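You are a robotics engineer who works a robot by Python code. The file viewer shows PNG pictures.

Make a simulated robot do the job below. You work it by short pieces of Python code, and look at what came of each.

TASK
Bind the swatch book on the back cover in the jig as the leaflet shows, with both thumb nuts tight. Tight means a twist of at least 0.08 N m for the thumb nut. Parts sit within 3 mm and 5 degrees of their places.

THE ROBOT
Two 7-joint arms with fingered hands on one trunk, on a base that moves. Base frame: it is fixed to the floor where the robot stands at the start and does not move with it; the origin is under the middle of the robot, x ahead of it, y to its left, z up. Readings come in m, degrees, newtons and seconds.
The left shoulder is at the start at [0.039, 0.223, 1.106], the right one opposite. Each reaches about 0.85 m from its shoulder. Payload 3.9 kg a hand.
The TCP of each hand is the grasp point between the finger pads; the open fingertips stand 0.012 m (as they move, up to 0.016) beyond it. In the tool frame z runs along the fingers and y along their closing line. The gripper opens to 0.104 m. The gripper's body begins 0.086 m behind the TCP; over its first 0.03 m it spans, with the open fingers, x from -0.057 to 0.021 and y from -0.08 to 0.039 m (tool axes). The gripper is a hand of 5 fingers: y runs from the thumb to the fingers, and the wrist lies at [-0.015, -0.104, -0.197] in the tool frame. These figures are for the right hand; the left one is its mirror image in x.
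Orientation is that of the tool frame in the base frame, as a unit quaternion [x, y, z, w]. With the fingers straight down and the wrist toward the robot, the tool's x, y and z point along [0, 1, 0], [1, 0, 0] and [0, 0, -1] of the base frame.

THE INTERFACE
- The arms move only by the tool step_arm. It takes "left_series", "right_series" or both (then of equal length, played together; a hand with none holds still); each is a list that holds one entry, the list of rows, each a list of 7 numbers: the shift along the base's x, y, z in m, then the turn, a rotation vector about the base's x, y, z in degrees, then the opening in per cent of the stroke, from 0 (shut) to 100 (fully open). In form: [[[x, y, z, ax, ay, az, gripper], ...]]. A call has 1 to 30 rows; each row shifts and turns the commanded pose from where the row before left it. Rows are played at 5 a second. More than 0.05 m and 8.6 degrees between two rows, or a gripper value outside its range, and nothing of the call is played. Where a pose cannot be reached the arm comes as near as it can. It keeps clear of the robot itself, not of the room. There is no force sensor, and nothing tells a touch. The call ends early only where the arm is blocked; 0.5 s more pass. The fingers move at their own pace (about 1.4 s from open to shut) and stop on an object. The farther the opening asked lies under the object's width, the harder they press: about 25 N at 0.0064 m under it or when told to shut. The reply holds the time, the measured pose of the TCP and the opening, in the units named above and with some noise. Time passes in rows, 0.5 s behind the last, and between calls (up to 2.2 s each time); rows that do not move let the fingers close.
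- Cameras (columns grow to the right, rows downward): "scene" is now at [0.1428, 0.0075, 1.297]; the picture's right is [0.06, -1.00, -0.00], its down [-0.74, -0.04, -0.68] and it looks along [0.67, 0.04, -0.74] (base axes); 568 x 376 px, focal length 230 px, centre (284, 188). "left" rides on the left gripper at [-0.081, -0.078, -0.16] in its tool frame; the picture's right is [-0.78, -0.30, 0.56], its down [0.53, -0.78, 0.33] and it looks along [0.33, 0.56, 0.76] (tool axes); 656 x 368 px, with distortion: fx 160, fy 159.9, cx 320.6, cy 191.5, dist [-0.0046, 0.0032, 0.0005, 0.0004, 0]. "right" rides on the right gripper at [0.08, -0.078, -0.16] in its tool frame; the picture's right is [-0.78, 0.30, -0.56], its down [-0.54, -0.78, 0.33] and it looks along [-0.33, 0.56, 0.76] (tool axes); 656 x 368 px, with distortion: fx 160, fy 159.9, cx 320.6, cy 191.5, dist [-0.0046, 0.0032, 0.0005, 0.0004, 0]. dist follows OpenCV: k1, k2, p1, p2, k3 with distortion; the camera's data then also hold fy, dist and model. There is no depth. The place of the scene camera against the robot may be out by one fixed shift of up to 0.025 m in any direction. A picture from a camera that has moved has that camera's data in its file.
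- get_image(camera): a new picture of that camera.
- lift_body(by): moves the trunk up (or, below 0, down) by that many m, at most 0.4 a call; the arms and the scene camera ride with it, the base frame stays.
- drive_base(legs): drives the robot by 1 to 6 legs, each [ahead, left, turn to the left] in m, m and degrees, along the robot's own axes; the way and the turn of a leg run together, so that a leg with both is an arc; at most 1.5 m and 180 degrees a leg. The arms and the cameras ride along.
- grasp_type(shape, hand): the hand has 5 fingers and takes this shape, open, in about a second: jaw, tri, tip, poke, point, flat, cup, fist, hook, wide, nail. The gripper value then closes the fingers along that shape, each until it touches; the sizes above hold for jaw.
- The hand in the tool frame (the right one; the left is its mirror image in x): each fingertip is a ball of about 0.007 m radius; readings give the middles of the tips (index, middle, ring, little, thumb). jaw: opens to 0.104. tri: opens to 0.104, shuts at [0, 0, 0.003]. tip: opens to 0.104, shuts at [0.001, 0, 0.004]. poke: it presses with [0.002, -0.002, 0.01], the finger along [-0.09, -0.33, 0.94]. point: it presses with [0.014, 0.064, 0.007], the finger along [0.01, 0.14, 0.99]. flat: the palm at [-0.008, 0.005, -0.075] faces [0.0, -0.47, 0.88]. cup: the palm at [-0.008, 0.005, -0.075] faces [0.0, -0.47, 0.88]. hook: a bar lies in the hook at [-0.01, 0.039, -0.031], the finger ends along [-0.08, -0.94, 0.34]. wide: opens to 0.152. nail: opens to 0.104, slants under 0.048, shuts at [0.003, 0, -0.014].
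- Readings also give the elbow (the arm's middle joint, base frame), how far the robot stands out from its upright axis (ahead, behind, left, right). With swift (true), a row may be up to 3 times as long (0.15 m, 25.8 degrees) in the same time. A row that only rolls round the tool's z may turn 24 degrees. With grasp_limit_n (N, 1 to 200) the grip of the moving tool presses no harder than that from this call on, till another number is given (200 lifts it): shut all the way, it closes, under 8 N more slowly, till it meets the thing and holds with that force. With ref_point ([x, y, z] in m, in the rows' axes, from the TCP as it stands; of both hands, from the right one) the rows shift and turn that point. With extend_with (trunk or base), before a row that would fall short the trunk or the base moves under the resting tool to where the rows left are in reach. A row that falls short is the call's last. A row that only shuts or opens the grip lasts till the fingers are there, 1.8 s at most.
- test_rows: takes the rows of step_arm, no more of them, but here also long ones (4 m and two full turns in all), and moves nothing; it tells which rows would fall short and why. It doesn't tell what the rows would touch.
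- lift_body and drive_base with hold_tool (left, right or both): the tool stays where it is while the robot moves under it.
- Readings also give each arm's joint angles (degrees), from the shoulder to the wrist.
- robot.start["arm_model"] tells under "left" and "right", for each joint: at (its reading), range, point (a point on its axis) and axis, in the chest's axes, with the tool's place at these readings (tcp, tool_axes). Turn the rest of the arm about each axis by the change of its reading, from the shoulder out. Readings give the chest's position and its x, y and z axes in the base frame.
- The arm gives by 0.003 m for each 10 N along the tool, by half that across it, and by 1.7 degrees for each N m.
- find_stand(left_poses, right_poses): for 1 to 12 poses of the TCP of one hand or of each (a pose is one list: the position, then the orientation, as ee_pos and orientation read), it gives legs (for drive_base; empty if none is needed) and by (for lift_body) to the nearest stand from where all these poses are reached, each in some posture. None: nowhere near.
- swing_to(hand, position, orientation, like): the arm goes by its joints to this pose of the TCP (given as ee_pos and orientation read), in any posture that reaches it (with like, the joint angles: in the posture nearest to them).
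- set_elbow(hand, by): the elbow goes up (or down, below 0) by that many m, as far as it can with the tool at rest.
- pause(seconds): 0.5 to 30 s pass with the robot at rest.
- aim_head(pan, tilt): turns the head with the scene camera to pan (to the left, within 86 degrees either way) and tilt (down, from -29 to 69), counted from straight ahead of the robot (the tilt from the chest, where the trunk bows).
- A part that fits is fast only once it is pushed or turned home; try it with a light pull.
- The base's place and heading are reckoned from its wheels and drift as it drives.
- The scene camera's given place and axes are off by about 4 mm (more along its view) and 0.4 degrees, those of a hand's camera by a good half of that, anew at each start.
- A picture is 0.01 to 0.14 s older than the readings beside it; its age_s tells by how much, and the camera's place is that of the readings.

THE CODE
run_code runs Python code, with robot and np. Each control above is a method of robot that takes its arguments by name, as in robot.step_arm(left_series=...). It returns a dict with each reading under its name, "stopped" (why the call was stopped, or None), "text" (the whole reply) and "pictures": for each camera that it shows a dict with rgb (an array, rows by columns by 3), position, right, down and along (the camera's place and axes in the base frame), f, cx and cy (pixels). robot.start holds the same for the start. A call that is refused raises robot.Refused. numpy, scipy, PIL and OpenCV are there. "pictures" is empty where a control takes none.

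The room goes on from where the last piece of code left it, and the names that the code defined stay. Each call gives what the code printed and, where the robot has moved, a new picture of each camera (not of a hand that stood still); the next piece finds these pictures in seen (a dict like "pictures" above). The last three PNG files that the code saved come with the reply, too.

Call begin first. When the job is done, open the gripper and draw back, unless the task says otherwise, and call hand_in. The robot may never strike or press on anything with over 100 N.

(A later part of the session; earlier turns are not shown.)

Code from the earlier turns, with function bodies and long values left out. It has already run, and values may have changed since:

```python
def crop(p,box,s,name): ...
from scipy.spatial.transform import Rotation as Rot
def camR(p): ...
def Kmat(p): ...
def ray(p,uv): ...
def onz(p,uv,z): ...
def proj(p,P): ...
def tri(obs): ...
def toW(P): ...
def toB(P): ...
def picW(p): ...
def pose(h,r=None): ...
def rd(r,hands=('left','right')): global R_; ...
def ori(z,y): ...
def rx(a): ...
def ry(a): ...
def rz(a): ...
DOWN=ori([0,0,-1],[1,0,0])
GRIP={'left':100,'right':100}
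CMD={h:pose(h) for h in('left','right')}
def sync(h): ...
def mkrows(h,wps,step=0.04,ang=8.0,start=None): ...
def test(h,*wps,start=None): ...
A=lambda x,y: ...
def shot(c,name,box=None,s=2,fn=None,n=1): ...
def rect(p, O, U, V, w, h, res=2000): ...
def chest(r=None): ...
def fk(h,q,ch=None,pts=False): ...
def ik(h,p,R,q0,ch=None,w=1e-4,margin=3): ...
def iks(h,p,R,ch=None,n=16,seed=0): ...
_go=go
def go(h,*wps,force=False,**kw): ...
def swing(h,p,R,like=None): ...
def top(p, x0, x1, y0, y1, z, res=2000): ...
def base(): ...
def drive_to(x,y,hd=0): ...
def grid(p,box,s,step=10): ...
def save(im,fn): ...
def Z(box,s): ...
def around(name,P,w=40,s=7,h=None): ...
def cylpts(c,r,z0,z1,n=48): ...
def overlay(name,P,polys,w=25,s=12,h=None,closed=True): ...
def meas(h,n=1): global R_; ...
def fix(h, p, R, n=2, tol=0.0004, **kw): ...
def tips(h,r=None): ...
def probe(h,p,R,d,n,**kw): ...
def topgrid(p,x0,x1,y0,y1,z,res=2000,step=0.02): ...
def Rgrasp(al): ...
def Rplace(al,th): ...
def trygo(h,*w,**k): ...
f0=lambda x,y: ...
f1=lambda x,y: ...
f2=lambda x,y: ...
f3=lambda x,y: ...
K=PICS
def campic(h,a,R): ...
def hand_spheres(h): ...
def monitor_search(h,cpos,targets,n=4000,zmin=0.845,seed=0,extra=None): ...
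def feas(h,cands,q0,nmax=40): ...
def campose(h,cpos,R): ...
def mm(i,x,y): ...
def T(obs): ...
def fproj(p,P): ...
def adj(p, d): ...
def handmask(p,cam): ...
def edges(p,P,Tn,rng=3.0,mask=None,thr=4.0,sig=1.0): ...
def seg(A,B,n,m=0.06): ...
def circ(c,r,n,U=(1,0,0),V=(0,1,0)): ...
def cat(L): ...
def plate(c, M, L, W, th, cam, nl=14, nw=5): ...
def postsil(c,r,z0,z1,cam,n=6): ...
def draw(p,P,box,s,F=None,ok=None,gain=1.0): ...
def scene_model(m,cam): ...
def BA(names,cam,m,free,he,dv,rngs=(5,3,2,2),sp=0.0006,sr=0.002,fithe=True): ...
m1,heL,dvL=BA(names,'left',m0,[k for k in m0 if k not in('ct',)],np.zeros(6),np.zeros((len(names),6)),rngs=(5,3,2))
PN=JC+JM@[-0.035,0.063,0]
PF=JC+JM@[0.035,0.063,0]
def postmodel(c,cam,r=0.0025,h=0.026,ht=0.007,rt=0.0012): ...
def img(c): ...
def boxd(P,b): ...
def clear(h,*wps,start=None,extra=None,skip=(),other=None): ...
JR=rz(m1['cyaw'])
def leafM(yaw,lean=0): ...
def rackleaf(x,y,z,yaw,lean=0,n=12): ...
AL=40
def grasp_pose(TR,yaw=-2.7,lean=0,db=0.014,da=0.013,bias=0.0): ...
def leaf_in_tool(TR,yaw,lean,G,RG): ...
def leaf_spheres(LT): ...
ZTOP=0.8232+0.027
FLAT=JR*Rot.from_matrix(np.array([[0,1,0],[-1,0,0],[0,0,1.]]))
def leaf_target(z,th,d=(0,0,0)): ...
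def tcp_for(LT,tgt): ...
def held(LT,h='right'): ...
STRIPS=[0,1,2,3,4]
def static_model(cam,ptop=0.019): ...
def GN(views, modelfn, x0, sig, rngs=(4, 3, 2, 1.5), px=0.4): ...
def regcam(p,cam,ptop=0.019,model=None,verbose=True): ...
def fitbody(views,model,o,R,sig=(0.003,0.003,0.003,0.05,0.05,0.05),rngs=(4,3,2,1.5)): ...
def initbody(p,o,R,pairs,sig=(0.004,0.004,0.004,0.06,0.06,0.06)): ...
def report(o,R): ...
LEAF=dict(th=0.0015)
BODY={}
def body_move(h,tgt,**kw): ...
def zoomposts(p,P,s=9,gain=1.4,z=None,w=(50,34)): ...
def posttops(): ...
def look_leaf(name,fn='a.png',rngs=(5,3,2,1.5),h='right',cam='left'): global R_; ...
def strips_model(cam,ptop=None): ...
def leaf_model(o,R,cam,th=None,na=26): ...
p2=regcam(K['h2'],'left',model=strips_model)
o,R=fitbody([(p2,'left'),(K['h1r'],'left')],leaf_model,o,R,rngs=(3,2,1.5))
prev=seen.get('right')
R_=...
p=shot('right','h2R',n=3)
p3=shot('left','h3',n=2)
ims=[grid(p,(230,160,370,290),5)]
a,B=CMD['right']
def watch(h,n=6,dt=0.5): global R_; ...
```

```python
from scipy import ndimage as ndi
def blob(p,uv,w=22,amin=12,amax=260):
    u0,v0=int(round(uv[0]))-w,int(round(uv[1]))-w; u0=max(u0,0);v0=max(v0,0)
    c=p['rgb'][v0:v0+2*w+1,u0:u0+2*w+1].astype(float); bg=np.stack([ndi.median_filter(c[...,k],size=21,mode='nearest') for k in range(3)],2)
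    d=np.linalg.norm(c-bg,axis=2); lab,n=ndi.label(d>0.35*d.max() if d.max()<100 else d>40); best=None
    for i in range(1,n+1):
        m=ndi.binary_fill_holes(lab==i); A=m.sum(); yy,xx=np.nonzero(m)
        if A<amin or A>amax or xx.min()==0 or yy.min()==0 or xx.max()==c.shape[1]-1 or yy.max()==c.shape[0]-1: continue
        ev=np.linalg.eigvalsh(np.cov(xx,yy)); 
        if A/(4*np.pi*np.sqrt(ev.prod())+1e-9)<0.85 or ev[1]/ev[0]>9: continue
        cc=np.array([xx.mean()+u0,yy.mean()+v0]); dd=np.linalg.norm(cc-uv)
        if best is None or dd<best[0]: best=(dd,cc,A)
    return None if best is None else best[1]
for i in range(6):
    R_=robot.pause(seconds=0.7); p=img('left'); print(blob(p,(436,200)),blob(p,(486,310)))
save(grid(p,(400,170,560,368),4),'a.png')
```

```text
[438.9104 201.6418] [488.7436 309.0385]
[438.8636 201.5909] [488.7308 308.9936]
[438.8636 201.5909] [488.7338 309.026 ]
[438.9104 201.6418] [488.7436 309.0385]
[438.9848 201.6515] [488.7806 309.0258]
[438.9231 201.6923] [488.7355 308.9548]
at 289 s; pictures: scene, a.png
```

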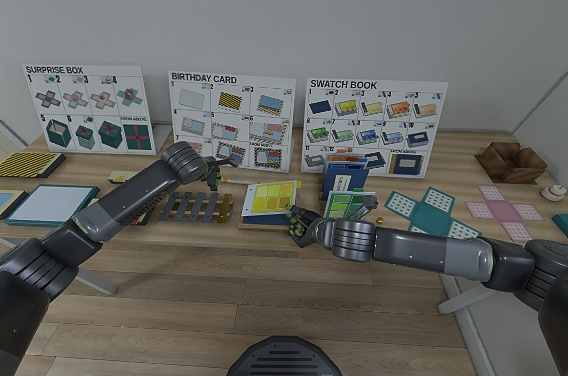

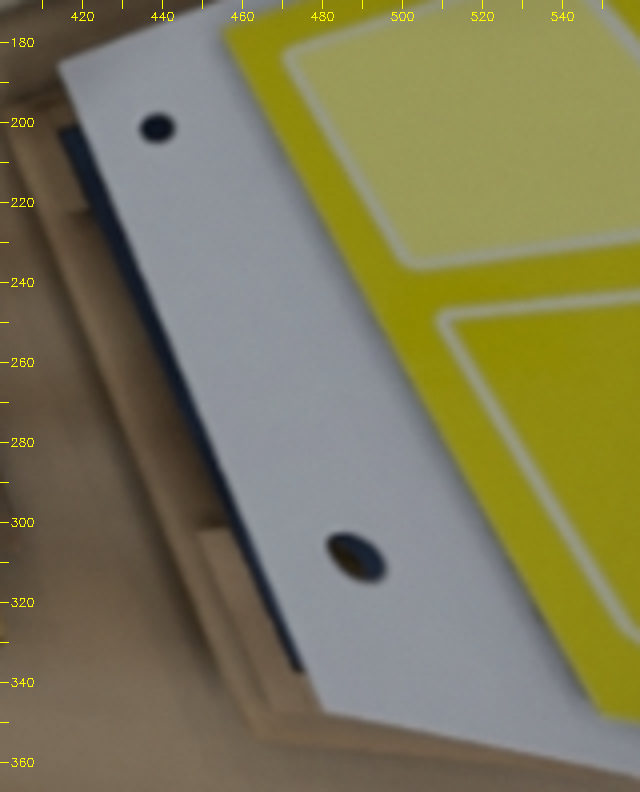

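```python
def look_top(name,h='right',cam='left',fn='a.png',model=None,n=2,w=22,sig=(0.004,0.004,0.004,0.03,0.03,0.04),show=True,holes=None,rngs=(5,4,3,2,1.5),static=None):
    global R_
    model=model or leaf_model
    R_=robot.pause(seconds=0.5)
    p=regcam(shot(cam,name,n=n),cam,model=static or strips_model); K[name+'r']=p; o,R=BODY[h]
    pairs=[]
    for i,k in enumerate((-1,1)):
        b=holes[i] if holes else blob(p,fproj(p,[o+R.apply([0,k*0.035,0])])[0],w)
        if b is not None: pairs.append(((0,k*0.035,-0.0003),b))
        else: print('no blob',k)
    if pairs: o,R=initbody(p,o,R,pairs,sig)
    o,R=fitbody([(p,cam)],model,o,R,rngs=rngs); report(o,R); BODY[h]=(o,R)
    if show: save(draw(p,np.vstack([model(o,R,p['position'])[0],posttops()]),(390,130,656,368),3.6,gain=1.2),fn)
    return p
o,R=fitbody([(K['h2r'],'left')],leaf_model,o,R,rngs=(3,2,1.5))
BODY['right']=(o+[0,0,0.008],R)
p=look_top('h4')
```

```text
body n 88 med 0.09 sd mm [0.12 0.05 0.2 ] deg [0.42 0.46 0.09]
cam [-0.4 -0.5  0.5 -1.5 -1.2 -1.4] n 160 med 0.22
init res [ 0.   0.1 -0.1 -0.2]
body n 86 med 0.09 sd mm [0.11 0.04 0.17] deg [0.33 0.42 0.09]
near hole - post xy mm [ 2.23 -0.91] z above top 9.37
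far hole - post xy mm [ 2.06 -2.72] z above top 12.21
rel flat rotvec [-13.15  -2.14  -1.74]
at 290 s; pictures: scene, a.png
```

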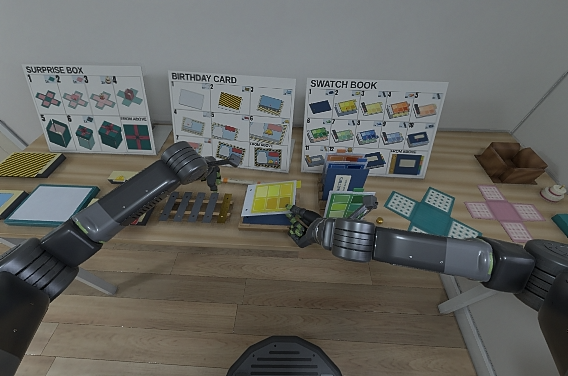

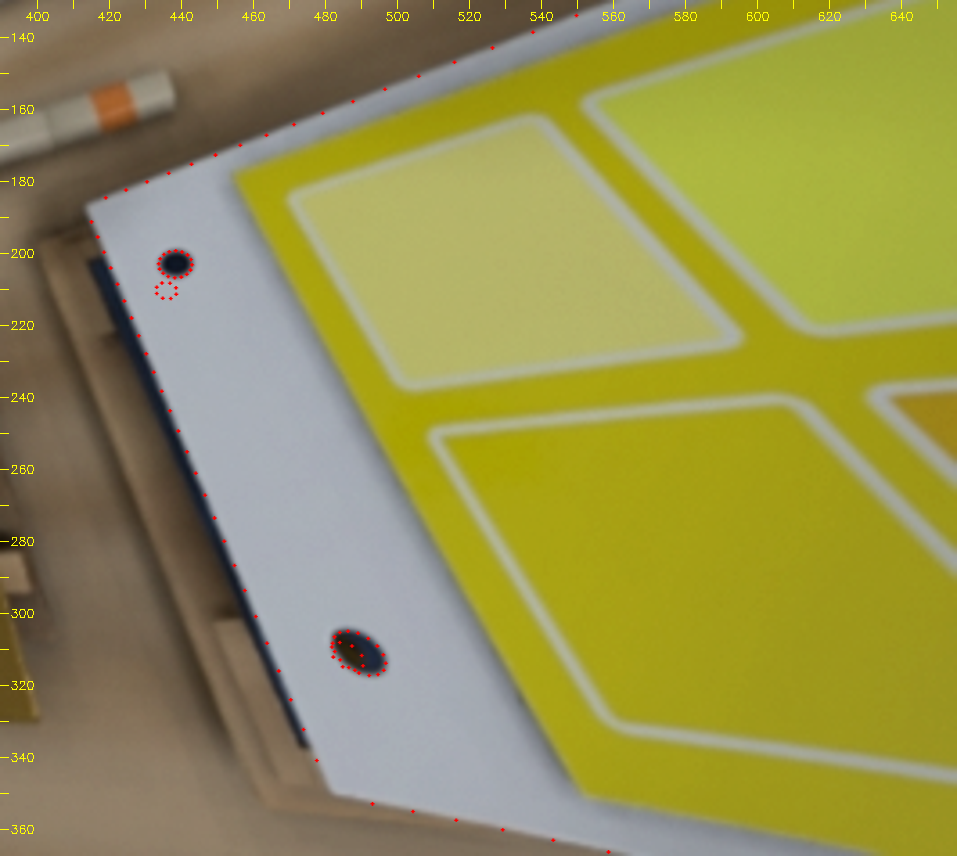

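```python
body_move('right',leaf_target(ZTOP+0.006,10),step=0.004,ang=2)
p=look_top('h5',show=False); print(R_['right_fingertips'])
body_move('right',leaf_target(ZTOP+0.0045,10),step=0.004,ang=2)
p=look_top('h6',show=False); print(R_['right_fingertips'])
p=look_top('h7')
```

```text
right [ 0.4621 -0.0308  0.8773] y [-0.041 -0.103 -0.994] z [ 0.684  0.722 -0.103] op 0.0 tri [53.6, 41.8, -83.3, 117.6, -154.1, 47.6, 40.2]
   err mm [ 1.3 -1.1 -0.6] deg [0.1 0.3 0.1]
cam [-0.3 -0.5  0.3 -1.6 -1.5 -1.1] n 160 med 0.23
init res [ 0.  0. -0. -0.]
body n 87 med 0.08 sd mm [0.11 0.04 0.18] deg [0.31 0.45 0.08]
near hole - post xy mm [0.5  0.15] z above top 5.92
far hole - post xy mm [0.49 0.01] z above top 5.87
rel flat rotvec [-9.89  0.05 -0.11]
[[0.0097, 0.0063, 0.0042], [-0.0087, 0.0073, 0.0032], [-0.0262, -0.0037, -0.0651], [-0.0371, -0.0046, -0.0708], [0.0, -0.0081, 0.0026]]
right [ 0.4597 -0.0286  0.8771] y [-0.039 -0.105 -0.994] z [ 0.684  0.722 -0.103] op 0.0 tri [53.3, 41.8, -83.3, 117.8, -154.5, 47.7, 40.4]
   err mm [-0.7  1.2  0.4] deg [ 0.1  0.2 -0. ]
cam [-0.4 -0.4  0.5 -1.7 -1.3 -1.2] n 160 med 0.24
init res [ 0. -0. -0.  0.]
body n 87 med 0.08 sd mm [0.12 0.04 0.18] deg [0.31 0.46 0.08]
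near hole - post xy mm [-0.4   0.32] z above top 4.73
far hole - post xy mm [-0.4   0.17] z above top 4.43
rel flat rotvec [-9.81  0.26 -0.1 ]
[[0.0097, 0.0063, 0.0042], [-0.0087, 0.0073, 0.0032], [-0.0262, -0.0037, -0.0651], [-0.0371, -0.0046, -0.0708], [0.0, -0.0081, 0.0026]]
cam [-0.3 -0.4  0.4 -1.5 -1.5 -1. ] n 160 med 0.24
init res [ 0. -0. -0.  0.]
body n 87 med 0.09 sd mm [0.11 0.04 0.18] deg [0.31 0.46 0.08]
near hole - post xy mm [0.35 0.19] z above top 4.91
far hole - post xy mm [ 0.31 -0.59] z above top 4.91
rel flat rotvec [-9.74  0.05 -0.64]
at 293 s; pictures: scene, right, a.png
```

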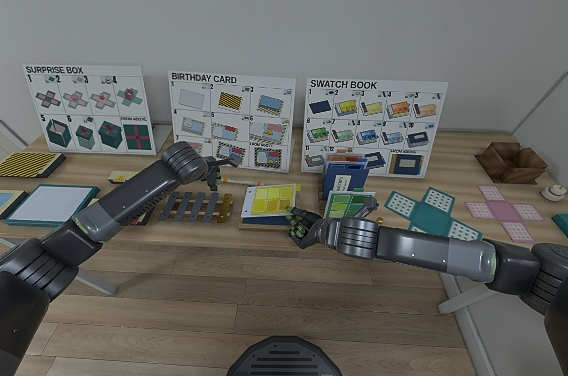

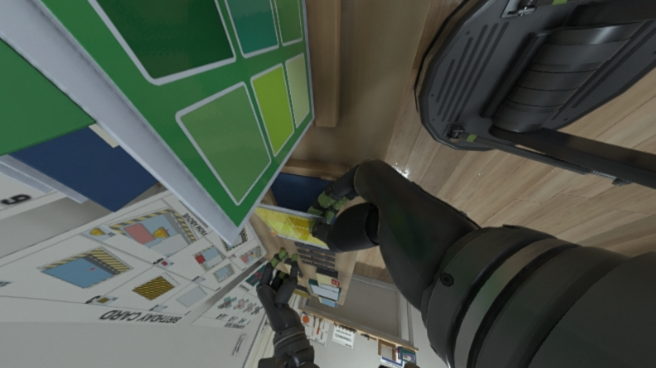

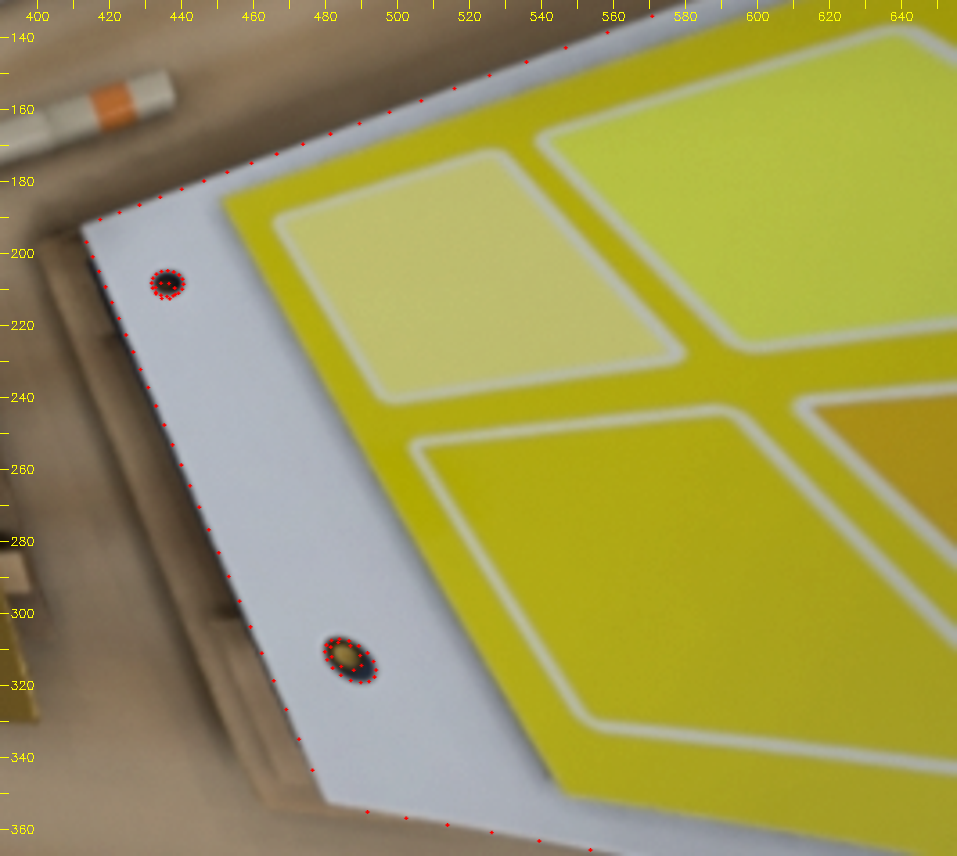

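```python
p=look_top('h8',show=False)
body_move('right',leaf_target(ZTOP+0.0035,10),step=0.004,ang=2,quiet=True)
p=look_top('h9',show=False)
o,R=BODY['right']; err=max(np.linalg.norm((o+R.apply([0,k*0.035,0])-c)[:2]) for k,c in((-1,PN),(1,PF)))
if err<0.0007:
    body_move('right',leaf_target(ZTOP+0.0025,10),step=0.004,ang=2,quiet=True)
    body_move('right',leaf_target(ZTOP-0.003,10),step=0.0015,ang=2)
p=look_top('h10')
```

```text
cam [-0.4 -0.4  0.4 -1.6 -1.2 -1.3] n 160 med 0.24
init res [-0.  0. -0. -0.]
body n 88 med 0.08 sd mm [0.11 0.04 0.18] deg [0.31 0.45 0.07]
near hole - post xy mm [0.46 0.14] z above top 5.0
far hole - post xy mm [ 0.42 -0.64] z above top 4.84
rel flat rotvec [-9.75  0.18 -0.63]
cam [-0.3 -0.5  0.3 -1.6 -1.6 -1. ] n 160 med 0.23
init res [-0.  0.  0. -0.]
body n 87 med 0.08 sd mm [0.12 0.04 0.18] deg [0.32 0.47 0.08]
near hole - post xy mm [-0.65 -0.38] z above top 3.16
far hole - post xy mm [-0.63 -0.08] z above top 3.08
rel flat rotvec [-10.42   0.04   0.25]
cam [-0.3 -0.4  0.4 -1.4 -1.4 -1.2] n 160 med 0.24
init res [ 0. -0.  0.  0.]
body n 87 med 0.07 sd mm [0.12 0.04 0.18] deg [0.32 0.47 0.08]
near hole - post xy mm [-0.69 -0.32] z above top 3.02
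far hole - post xy mm [-0.68 -0.04] z above top 2.99
rel flat rotvec [-10.45   0.     0.23]
at 295 s; pictures: scene, right, a.png
```

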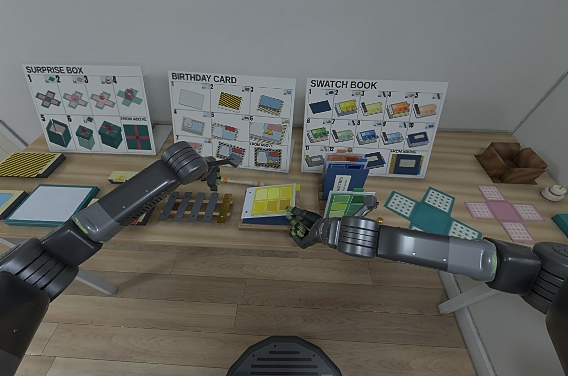

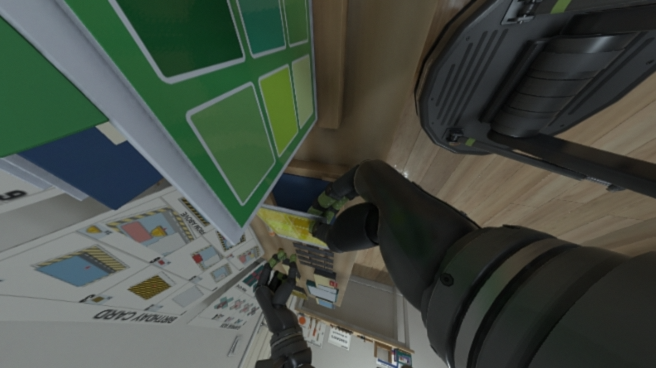

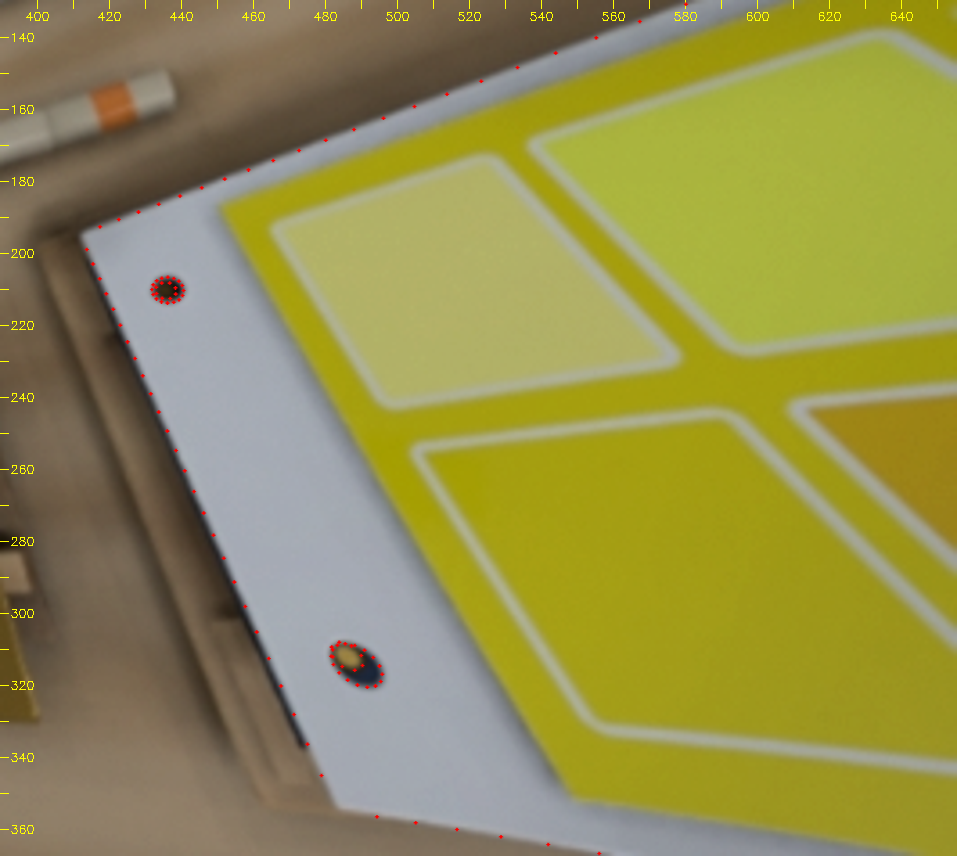

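```python
def herr(h='right'):
    o,R=BODY[h]; return max(np.linalg.norm((o+R.apply([0,k*0.035,0])-c)[:2]) for k,c in((-1,PN),(1,PF)))
def partial(h,tgt,g=0.6,gz=1.0):
    o,R=BODY[h]; d=tgt[0]-o; return o+d*[g,g,gz],Rot.from_rotvec((tgt[1]*R.inv()).as_rotvec()*g)*R
def shift(h,d,**kw):
    o,R=BODY[h]; return body_move(h,(o+d,R),**kw)
body_move('right',partial('right',leaf_target(ZTOP+0.0028,10)),quiet=True)
p=look_top('h11',show=False)
if herr()<0.0006: shift('right',[0,0,-0.006],step=0.0015)
p=look_top('h12')
```

```text
cam [-0.3 -0.5  0.4 -1.5 -1.4 -0.9] n 160 med 0.23
init res [ 0.  0. -0.  0.]
body n 89 med 0.07 sd mm [0.12 0.04 0.18] deg [0.32 0.46 0.07]
near hole - post xy mm [ 0.85 -0.13] z above top 2.89
far hole - post xy mm [ 0.83 -0.42] z above top 3.08
rel flat rotvec [-9.97 -0.13 -0.25]
cam [-0.3 -0.4  0.4 -1.6 -1.5 -1.1] n 160 med 0.23
init res [ 0.  0. -0. -0.]
body n 89 med 0.05 sd mm [0.11 0.04 0.18] deg [0.31 0.45 0.07]
near hole - post xy mm [ 0.85 -0.11] z above top 2.88
far hole - post xy mm [ 0.84 -0.38] z above top 3.02
rel flat rotvec [-9.96 -0.1  -0.23]
at 297 s; pictures: scene, a.png
```

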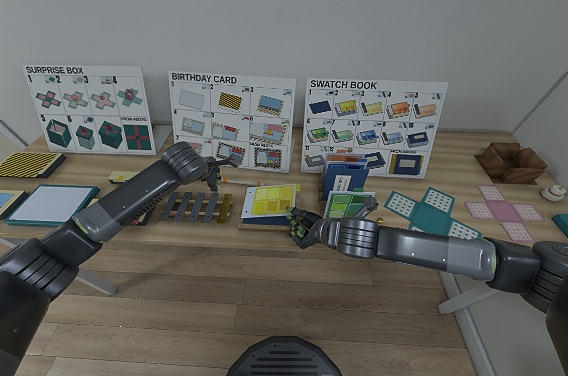

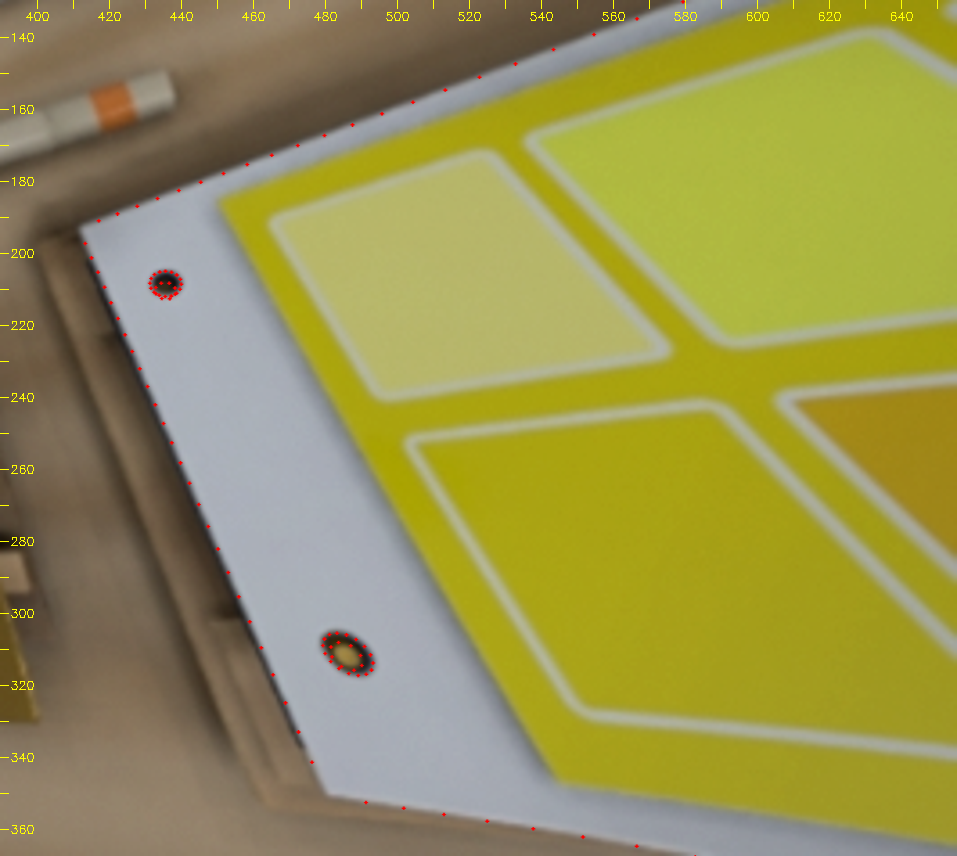

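```python
def body_path(h,tgts,**kw):
    o,R=BODY[h]; a,B=CMD[h]; w=[]
    for t in tgts:
        dR=t[1]*R.inv(); w.append((t[0]+dR.apply(a-o),dR*B))
    r=go(h,*w,**kw); BODY[h]=tgts[-1]; return r
t0=partial('right',leaf_target(ZTOP+0.0028,10),0.8)
body_path('right',[t0,(t0[0]+[0,0,-0.006],t0[1])],step=0.0012)
p=look_top('h13'); print(R_['right_fingertips'])
```

```text
right [ 0.4608 -0.0294  0.871 ] y [-0.034 -0.107 -0.994] z [ 0.672  0.733 -0.102] op 0.0004 tri [53.9, 41.8, -85.0, 116.4, -154.8, 45.5, 40.1]
   err mm [-0.3  0.4  2.1] deg [0.  0.1 0.2]
cam [-0.3 -0.5  0.3 -1.6 -1.3 -1. ] n 160 med 0.22
init res [-0. -0.  0.  0.]
body n 91 med 0.09 sd mm [0.14 0.05 0.19] deg [0.34 0.56 0.08]
near hole - post xy mm [-0.71  0.48] z above top -2.6
far hole - post xy mm [-0.7   0.74] z above top -3.09
rel flat rotvec [-9.8   0.39  0.25]
[[0.0092, 0.0061, 0.0041], [-0.0087, 0.0073, 0.0032], [-0.0262, -0.0037, -0.0651], [-0.0371, -0.0046, -0.0708], [0.0, -0.0081, 0.0026]]
at 299 s; pictures: scene, right, a.png
```

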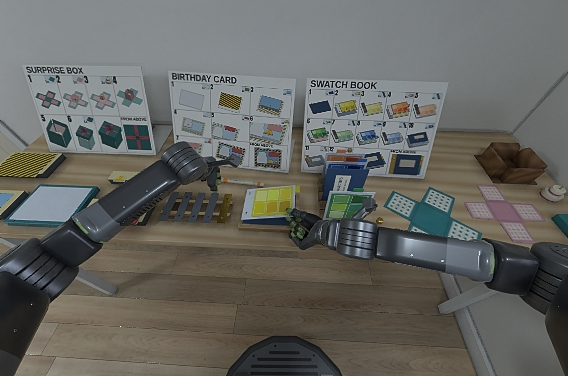

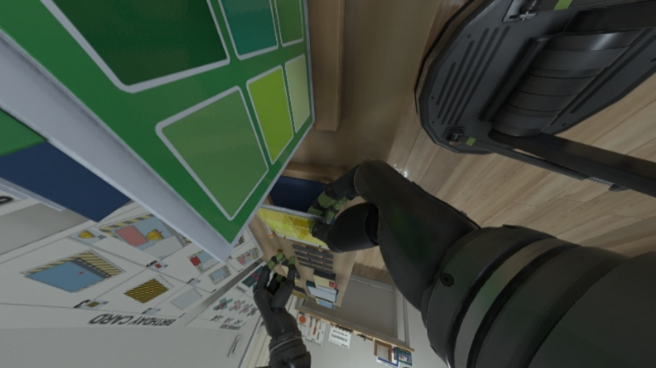

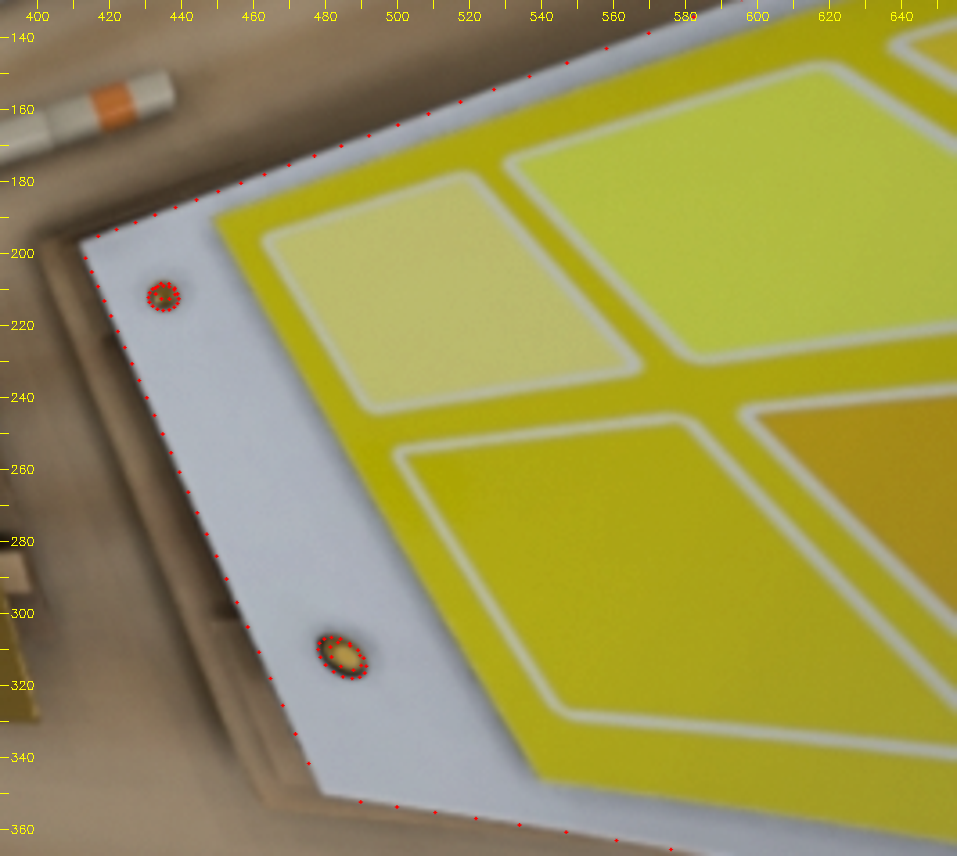

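```python
body_path('right',[leaf_target(ZTOP-0.015,15.5)],step=0.002,ang=1)
p=look_top('h14'); print(R_['right_fingertips'])
```

```text
right [ 0.4601 -0.0277  0.8679] y [-0.035 -0.204 -0.978] z [ 0.675  0.717 -0.173] op 0.0005 tri [56.0, 39.5, -86.0, 116.8, -153.9, 52.7, 38.9]
   err mm [-1.2 -0.2 -0.7] deg [0.2 0.3 0.2]
cam [-0.4 -0.4  0.5 -1.4 -1.2 -1.4] n 160 med 0.24
init res [-0.  -0.2  0.1  0.4]
body n 88 med 0.06 sd mm [0.11 0.05 0.22] deg [0.35 0.52 0.09]
near hole - post xy mm [-0.22  0.31] z above top -15.12
far hole - post xy mm [-0.22  0.33] z above top -14.96
rel flat rotvec [-15.73  -0.13  -0.  ]
[[0.0092, 0.0061, 0.0041], [-0.0087, 0.0073, 0.0032], [-0.0262, -0.0037, -0.0651], [-0.0371, -0.0046, -0.0708], [0.0, -0.0081, 0.0026]]
at 301 s; pictures: scene, right, a.png
```

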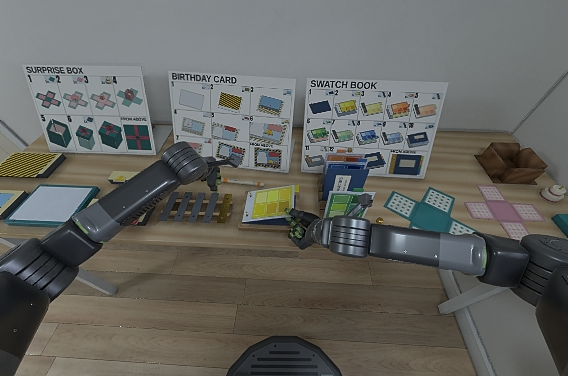

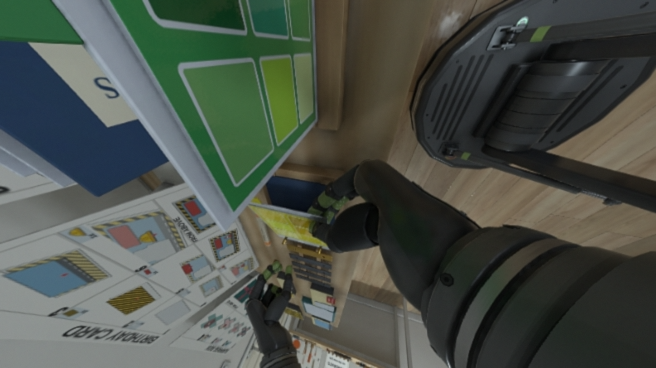

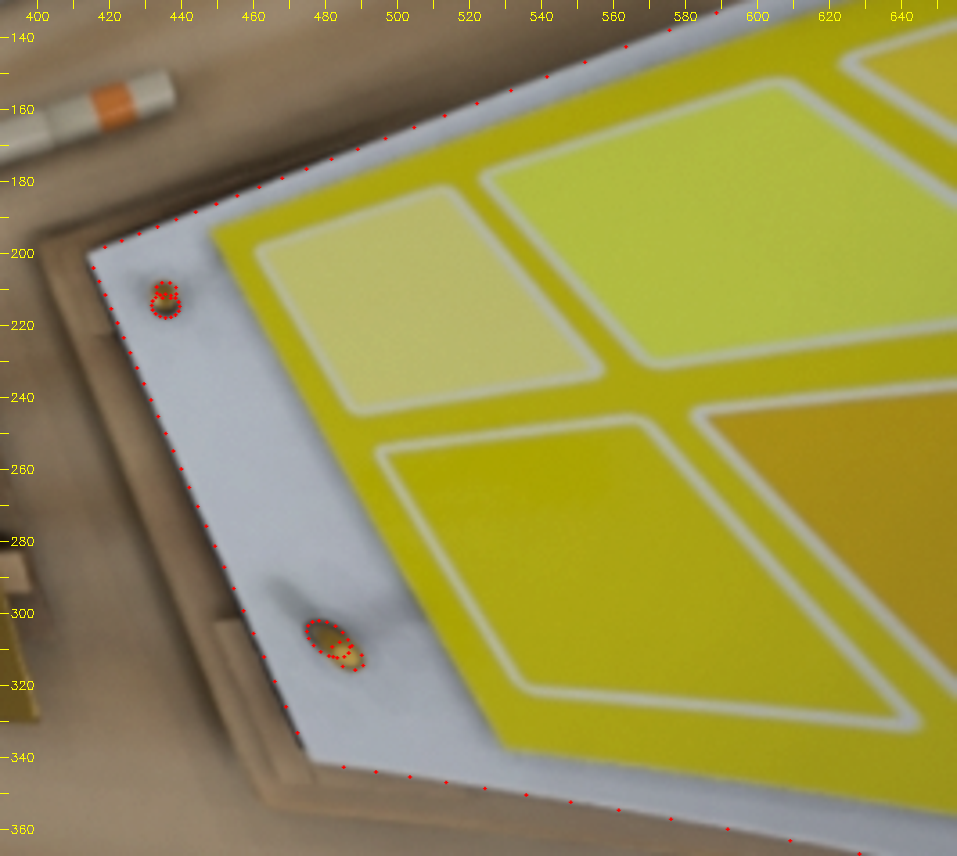

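```python
ims=[]
for n in('h12r','h13r','h14r'):
    ims.append(np.vstack([draw(K[n],posttops(),(468,292,504,328),12,gain=1.5),draw(K[n],posttops(),(417,192,453,228),12,gain=1.5)]))
save(np.hstack(ims),'a.png')
```

```text
at 301 s; pictures: a.png
```

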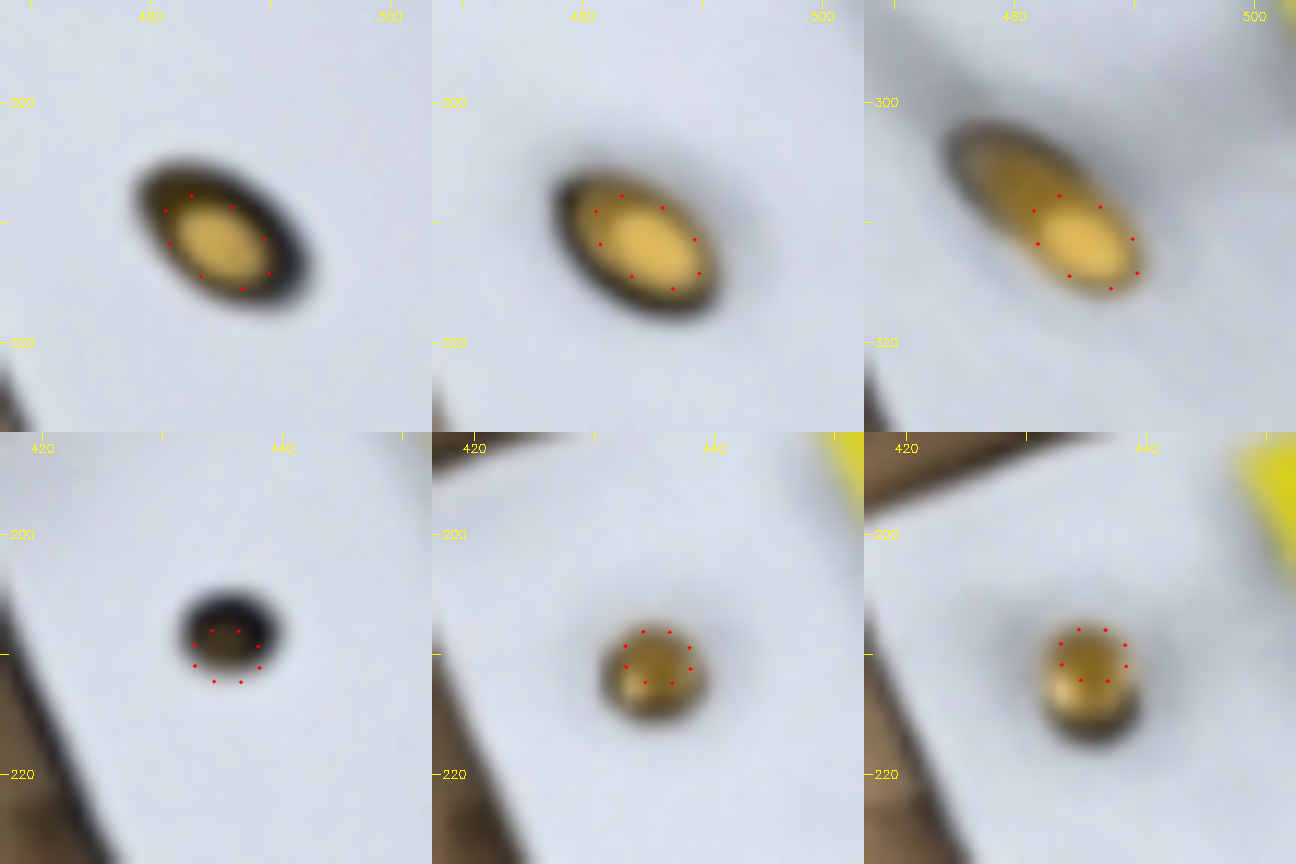

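```python
a,B=CMD['right']; zt=B.apply([0,0,1]); zh=np.array([zt[0],zt[1],0]);zh/=np.linalg.norm(zh)
r=go('right',(a+[0,0,0.002],B,8)); R_=robot.pause(seconds=0.5); print(R_['right_fingertips'])
p=shot('left','h15',n=1); im1=grid(p,(390,130,656,368),2.6)
r=go('right',(a-zh*0.018+[0,0,0.0],B),(a-zh*0.04+[0,0,-0.006],B),step=0.003)
R_=robot.pause(seconds=0.5)
p=shot('left','h16',n=2); save(np.hstack([im1,grid(p,(390,130,656,368),2.6)]),'a.png')
```

```text
right [ 0.461  -0.027   0.8707] y [-0.036 -0.202 -0.979] z [ 0.674  0.718 -0.173] op 0.0036 tri [56.2, 39.5, -85.9, 117.0, -153.7, 52.9, 38.9]
   err mm [-0.4  0.6  0.1] deg [0.3 0.3 0.2]
[[0.0084, 0.0099, 0.0055], [-0.0089, 0.0095, 0.004], [-0.0262, -0.0037, -0.0651], [-0.0371, -0.0046, -0.0708], [0.0002, -0.0121, 0.0037]]
right [ 0.4343 -0.0553  0.8631] y [-0.036 -0.202 -0.979] z [ 0.676  0.716 -0.172] op 0.0081 tri [52.6, 45.8, -85.9, 122.3, -157.1, 51.4, 39.5]
   err mm [0.5 1.2 0.5] deg [0.3 0.3 0.1]
at 306 s; pictures: scene, right, a.png
```

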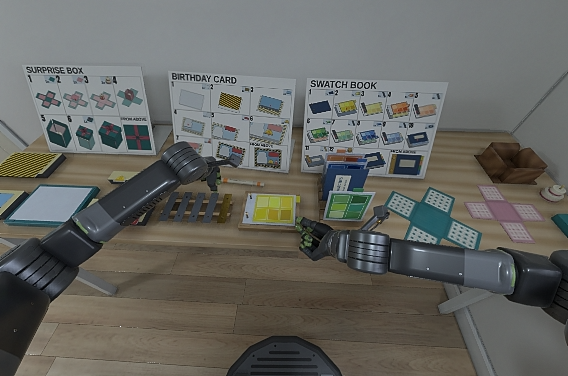

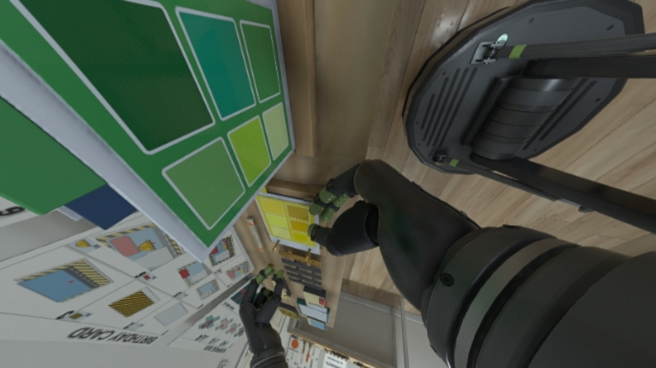

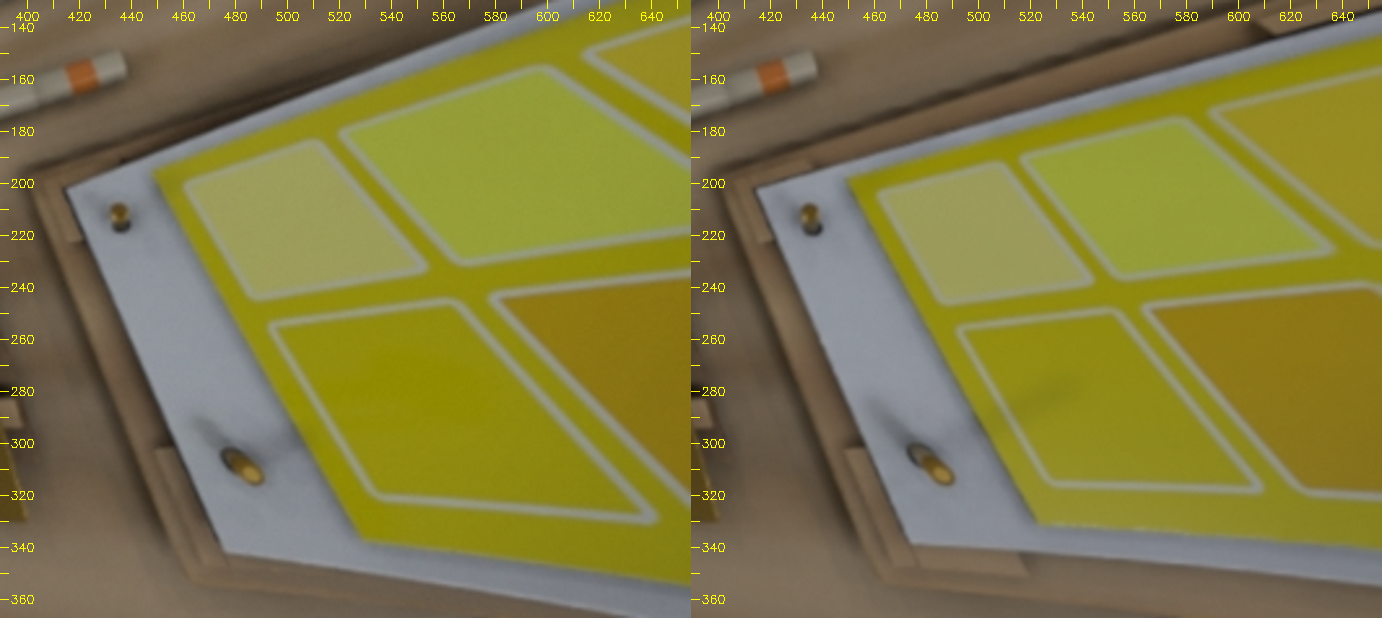

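```python
BODY['right']=leaf_target(0.8232+0.0015,0)
p=regcam(K['h16'],'left',model=strips_model)
def leaf_outline(o,R,cam):
    P,Tn=leaf_model(o,R,cam); return P[:-32],Tn[:-32]
o,R=fitbody([(p,'left')],leaf_outline,*BODY['right'],rngs=(4,3,2,1.5)); report(o,R); print(o)
a,B=CMD['right']
RREST=(np.array([0.50,-0.22,1.07]),Rgrasp(AL))
w=[(a+[-0.01,0.01,0.05],B),([0.45,-0.03,1.01],JR*Rplace(AL,25)),([0.48,-0.12,1.06],rx(-55)*JR*Rplace(AL,0)),RREST]
clear('right',*w,other=pose('left')); r=go('right',*w,step=0.03,ang=7)
r=go('left',([0.53,0.33,0.90],JR*DOWN))
r=robot.grasp_type(shape='wide',hand='left'); R_=r; GRIP['left']=100; print(r['left_fingertips'],r['left_opening'])
for g in(86,80,74,68):
    r=_go('left',(None,None,g),quiet=True); R_=r=robot.pause(seconds=0.5); print(g,r['left_opening'],r['left_fingertips'])
```

```text
cam [-0.4 -0.5  0.5 -1.5 -1.1 -1.4] n 160 med 0.23
body n 67 med 0.09 sd mm [0.77 0.07 0.35] deg [0.34 2.7  0.08]
near hole - post xy mm [-0.69  0.06] z above top -24.56
far hole - post xy mm [-0.7  -0.18] z above top -25.34
rel flat rotvec [-0.06  0.64 -0.2 ]
[0.5096 0.0907 0.8252]
clear {'table': (0.024, 0, 2), 'jig': (0.02, 0, 1)}
right [ 0.4993 -0.2201  1.0703] y [1. 0. 0.] z [ 0.     0.643 -0.766] op 0.0081 tri [95.0, 70.4, -90.0, 110.4, -87.6, 40.4, -126.1]
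   err mm [-0.7 -0.1  0.3] deg [ 0. -0.  0.]
left [0.5276 0.33   0.9006] y [ 0.999 -0.055  0.002] z [ 0.002 -0.003 -1.   ] op 0.0161 tri [47.2, 61.0, -48.3, 100.2, 52.0, -61.9, 31.8]
   err mm [-2.4 -0.   0.6] deg [-0.2 -0.1 -0.4]
[[-0.0062, 0.0789, -0.012], [0.0104, 0.0811, -0.01], [0.0316, 0.0756, -0.0128], [0.0463, 0.0708, -0.0299], [-0.0005, -0.0822, -0.0127]] 0.1465
86 0.1293 [[-0.0059, 0.0717, -0.0049], [0.011, 0.0726, -0.0041], [0.0276, 0.0729, -0.0074], [0.0424, 0.0689, -0.0286], [0.0004, -0.0726, -0.0063]]
80 0.1215 [[-0.0065, 0.0672, -0.0022], [0.0115, 0.0686, -0.0009], [0.0268, 0.0693, -0.0049], [0.0438, 0.0628, -0.0229], [0.0002, -0.0687, -0.0046]]
74 0.1121 [[-0.006, 0.0627, -0.0003], [0.0109, 0.0626, 0.0015], [0.0272, 0.064, -0.0022], [0.0418, 0.056, -0.0176], [-0.0002, -0.063, -0.0008]]
68 0.1018 [[-0.0056, 0.0572, 0.003], [0.0111, 0.0587, 0.0036], [0.0271, 0.0598, -0.0001], [0.0419, 0.0549, -0.0176], [0.0, -0.0592, 0.0025]]
at 321 s; pictures: scene, right, left
```

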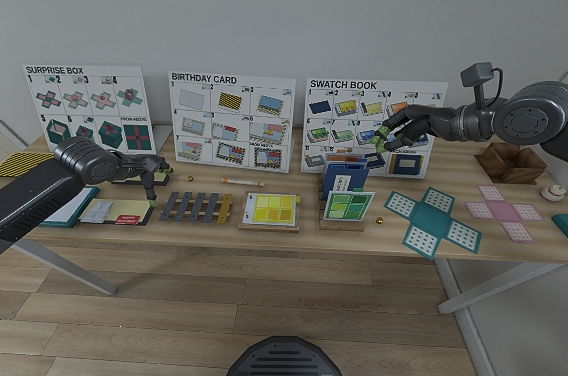

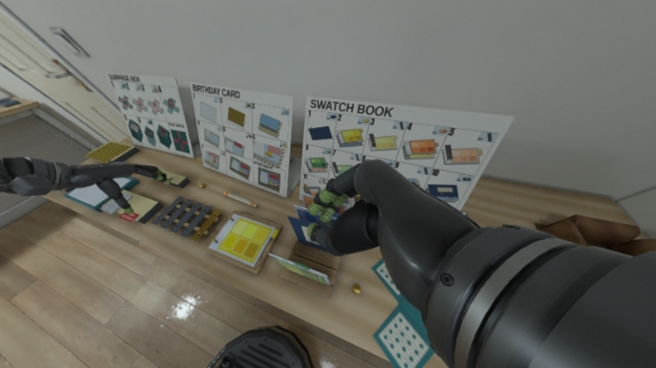

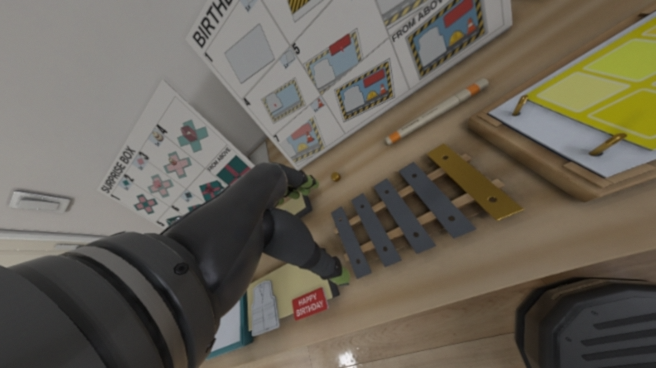

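```python
def strip_model(o,R,cam):
    M=R.as_matrix(); Mp=np.stack([M[:,1],-M[:,0],M[:,2]],1)
    L=plate(o,Mp,0.11,0.024,0.0008,cam,22,6)
    for k in(-1,1): L.append(circ(o+M[:,1]*k*0.035-M[:,2]*0.0003,0.003,12,M[:,0],M[:,1]))
    return cat(L)
def strip_pose(i): return np.array([m1[f's{i}x'],m1[f's{i}y'],m1['sz']+(m1['bz'] if i==0 else 0)]),rz(m1[f's{i}a']-m1['cyaw'])*FLAT
def strip_grasp(i):
    o,R=strip_pose(i); RG=rz(m1[f's{i}a'])*DOWN; return o-RG.apply([0.0025,0,0.0003])-[0,0,0.0004],RG
GS,RS=strip_grasp(4); print(GS)
r=go('left',(GS+[0,0,0.03],RS,83))
fix('left',GS+[0,0,0.02],RS,n=1)
r=go('left',(GS,RS),step=0.005); R_=robot.pause(seconds=0.5)
p=regcam(shot('left','s0',n=2),'left',model=strips_model)
save(draw(p,np.vstack([strip_model(*strip_pose(4),p['position'])[0],tips('left')]),(250,140,420,320),6,gain=1.5),'a.png'); print(tips('left'),pose('left')[0]-GS)
```

```text
[0.5217 0.3356 0.8183]
left [0.5197 0.3353 0.8474] y [ 0.999 -0.053 -0.   ] z [-0.001 -0.003 -1.   ] op 0.1249 wide [41.3, 60.5, -49.5, 98.1, 48.0, -55.1, 33.1]
   err mm [-2.  -0.3 -0.9] deg [-0.2  0.  -0.3]
fix [0.5232 0.3352 0.8391] err [ 1.4 -0.4  0.8] [-0.04 -0.16  0.29]
left [0.5234 0.3364 0.8182] y [ 0.999 -0.043  0.003] z [ 0.003 -0.001 -1.   ] op 0.1248 wide [39.4, 58.3, -50.2, 94.7, 45.5, -52.1, 33.3]
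   err mm [ 1.7  0.8 -0.1] deg [-0.  -0.2  0.3]
cam [ 1.  -0.6 -0.5  0.1  1.2  1.5] n 195 med 0.11
[[0.5929 0.3284 0.8226]
 [0.594  0.3443 0.8208]
 [0.5948 0.3607 0.8245]
 [0.5914 0.376  0.845 ]
 [0.4537 0.3394 0.8219]] [ 0.0014  0.0008 -0.0001]
at 326 s; pictures: scene, left, a.png
```

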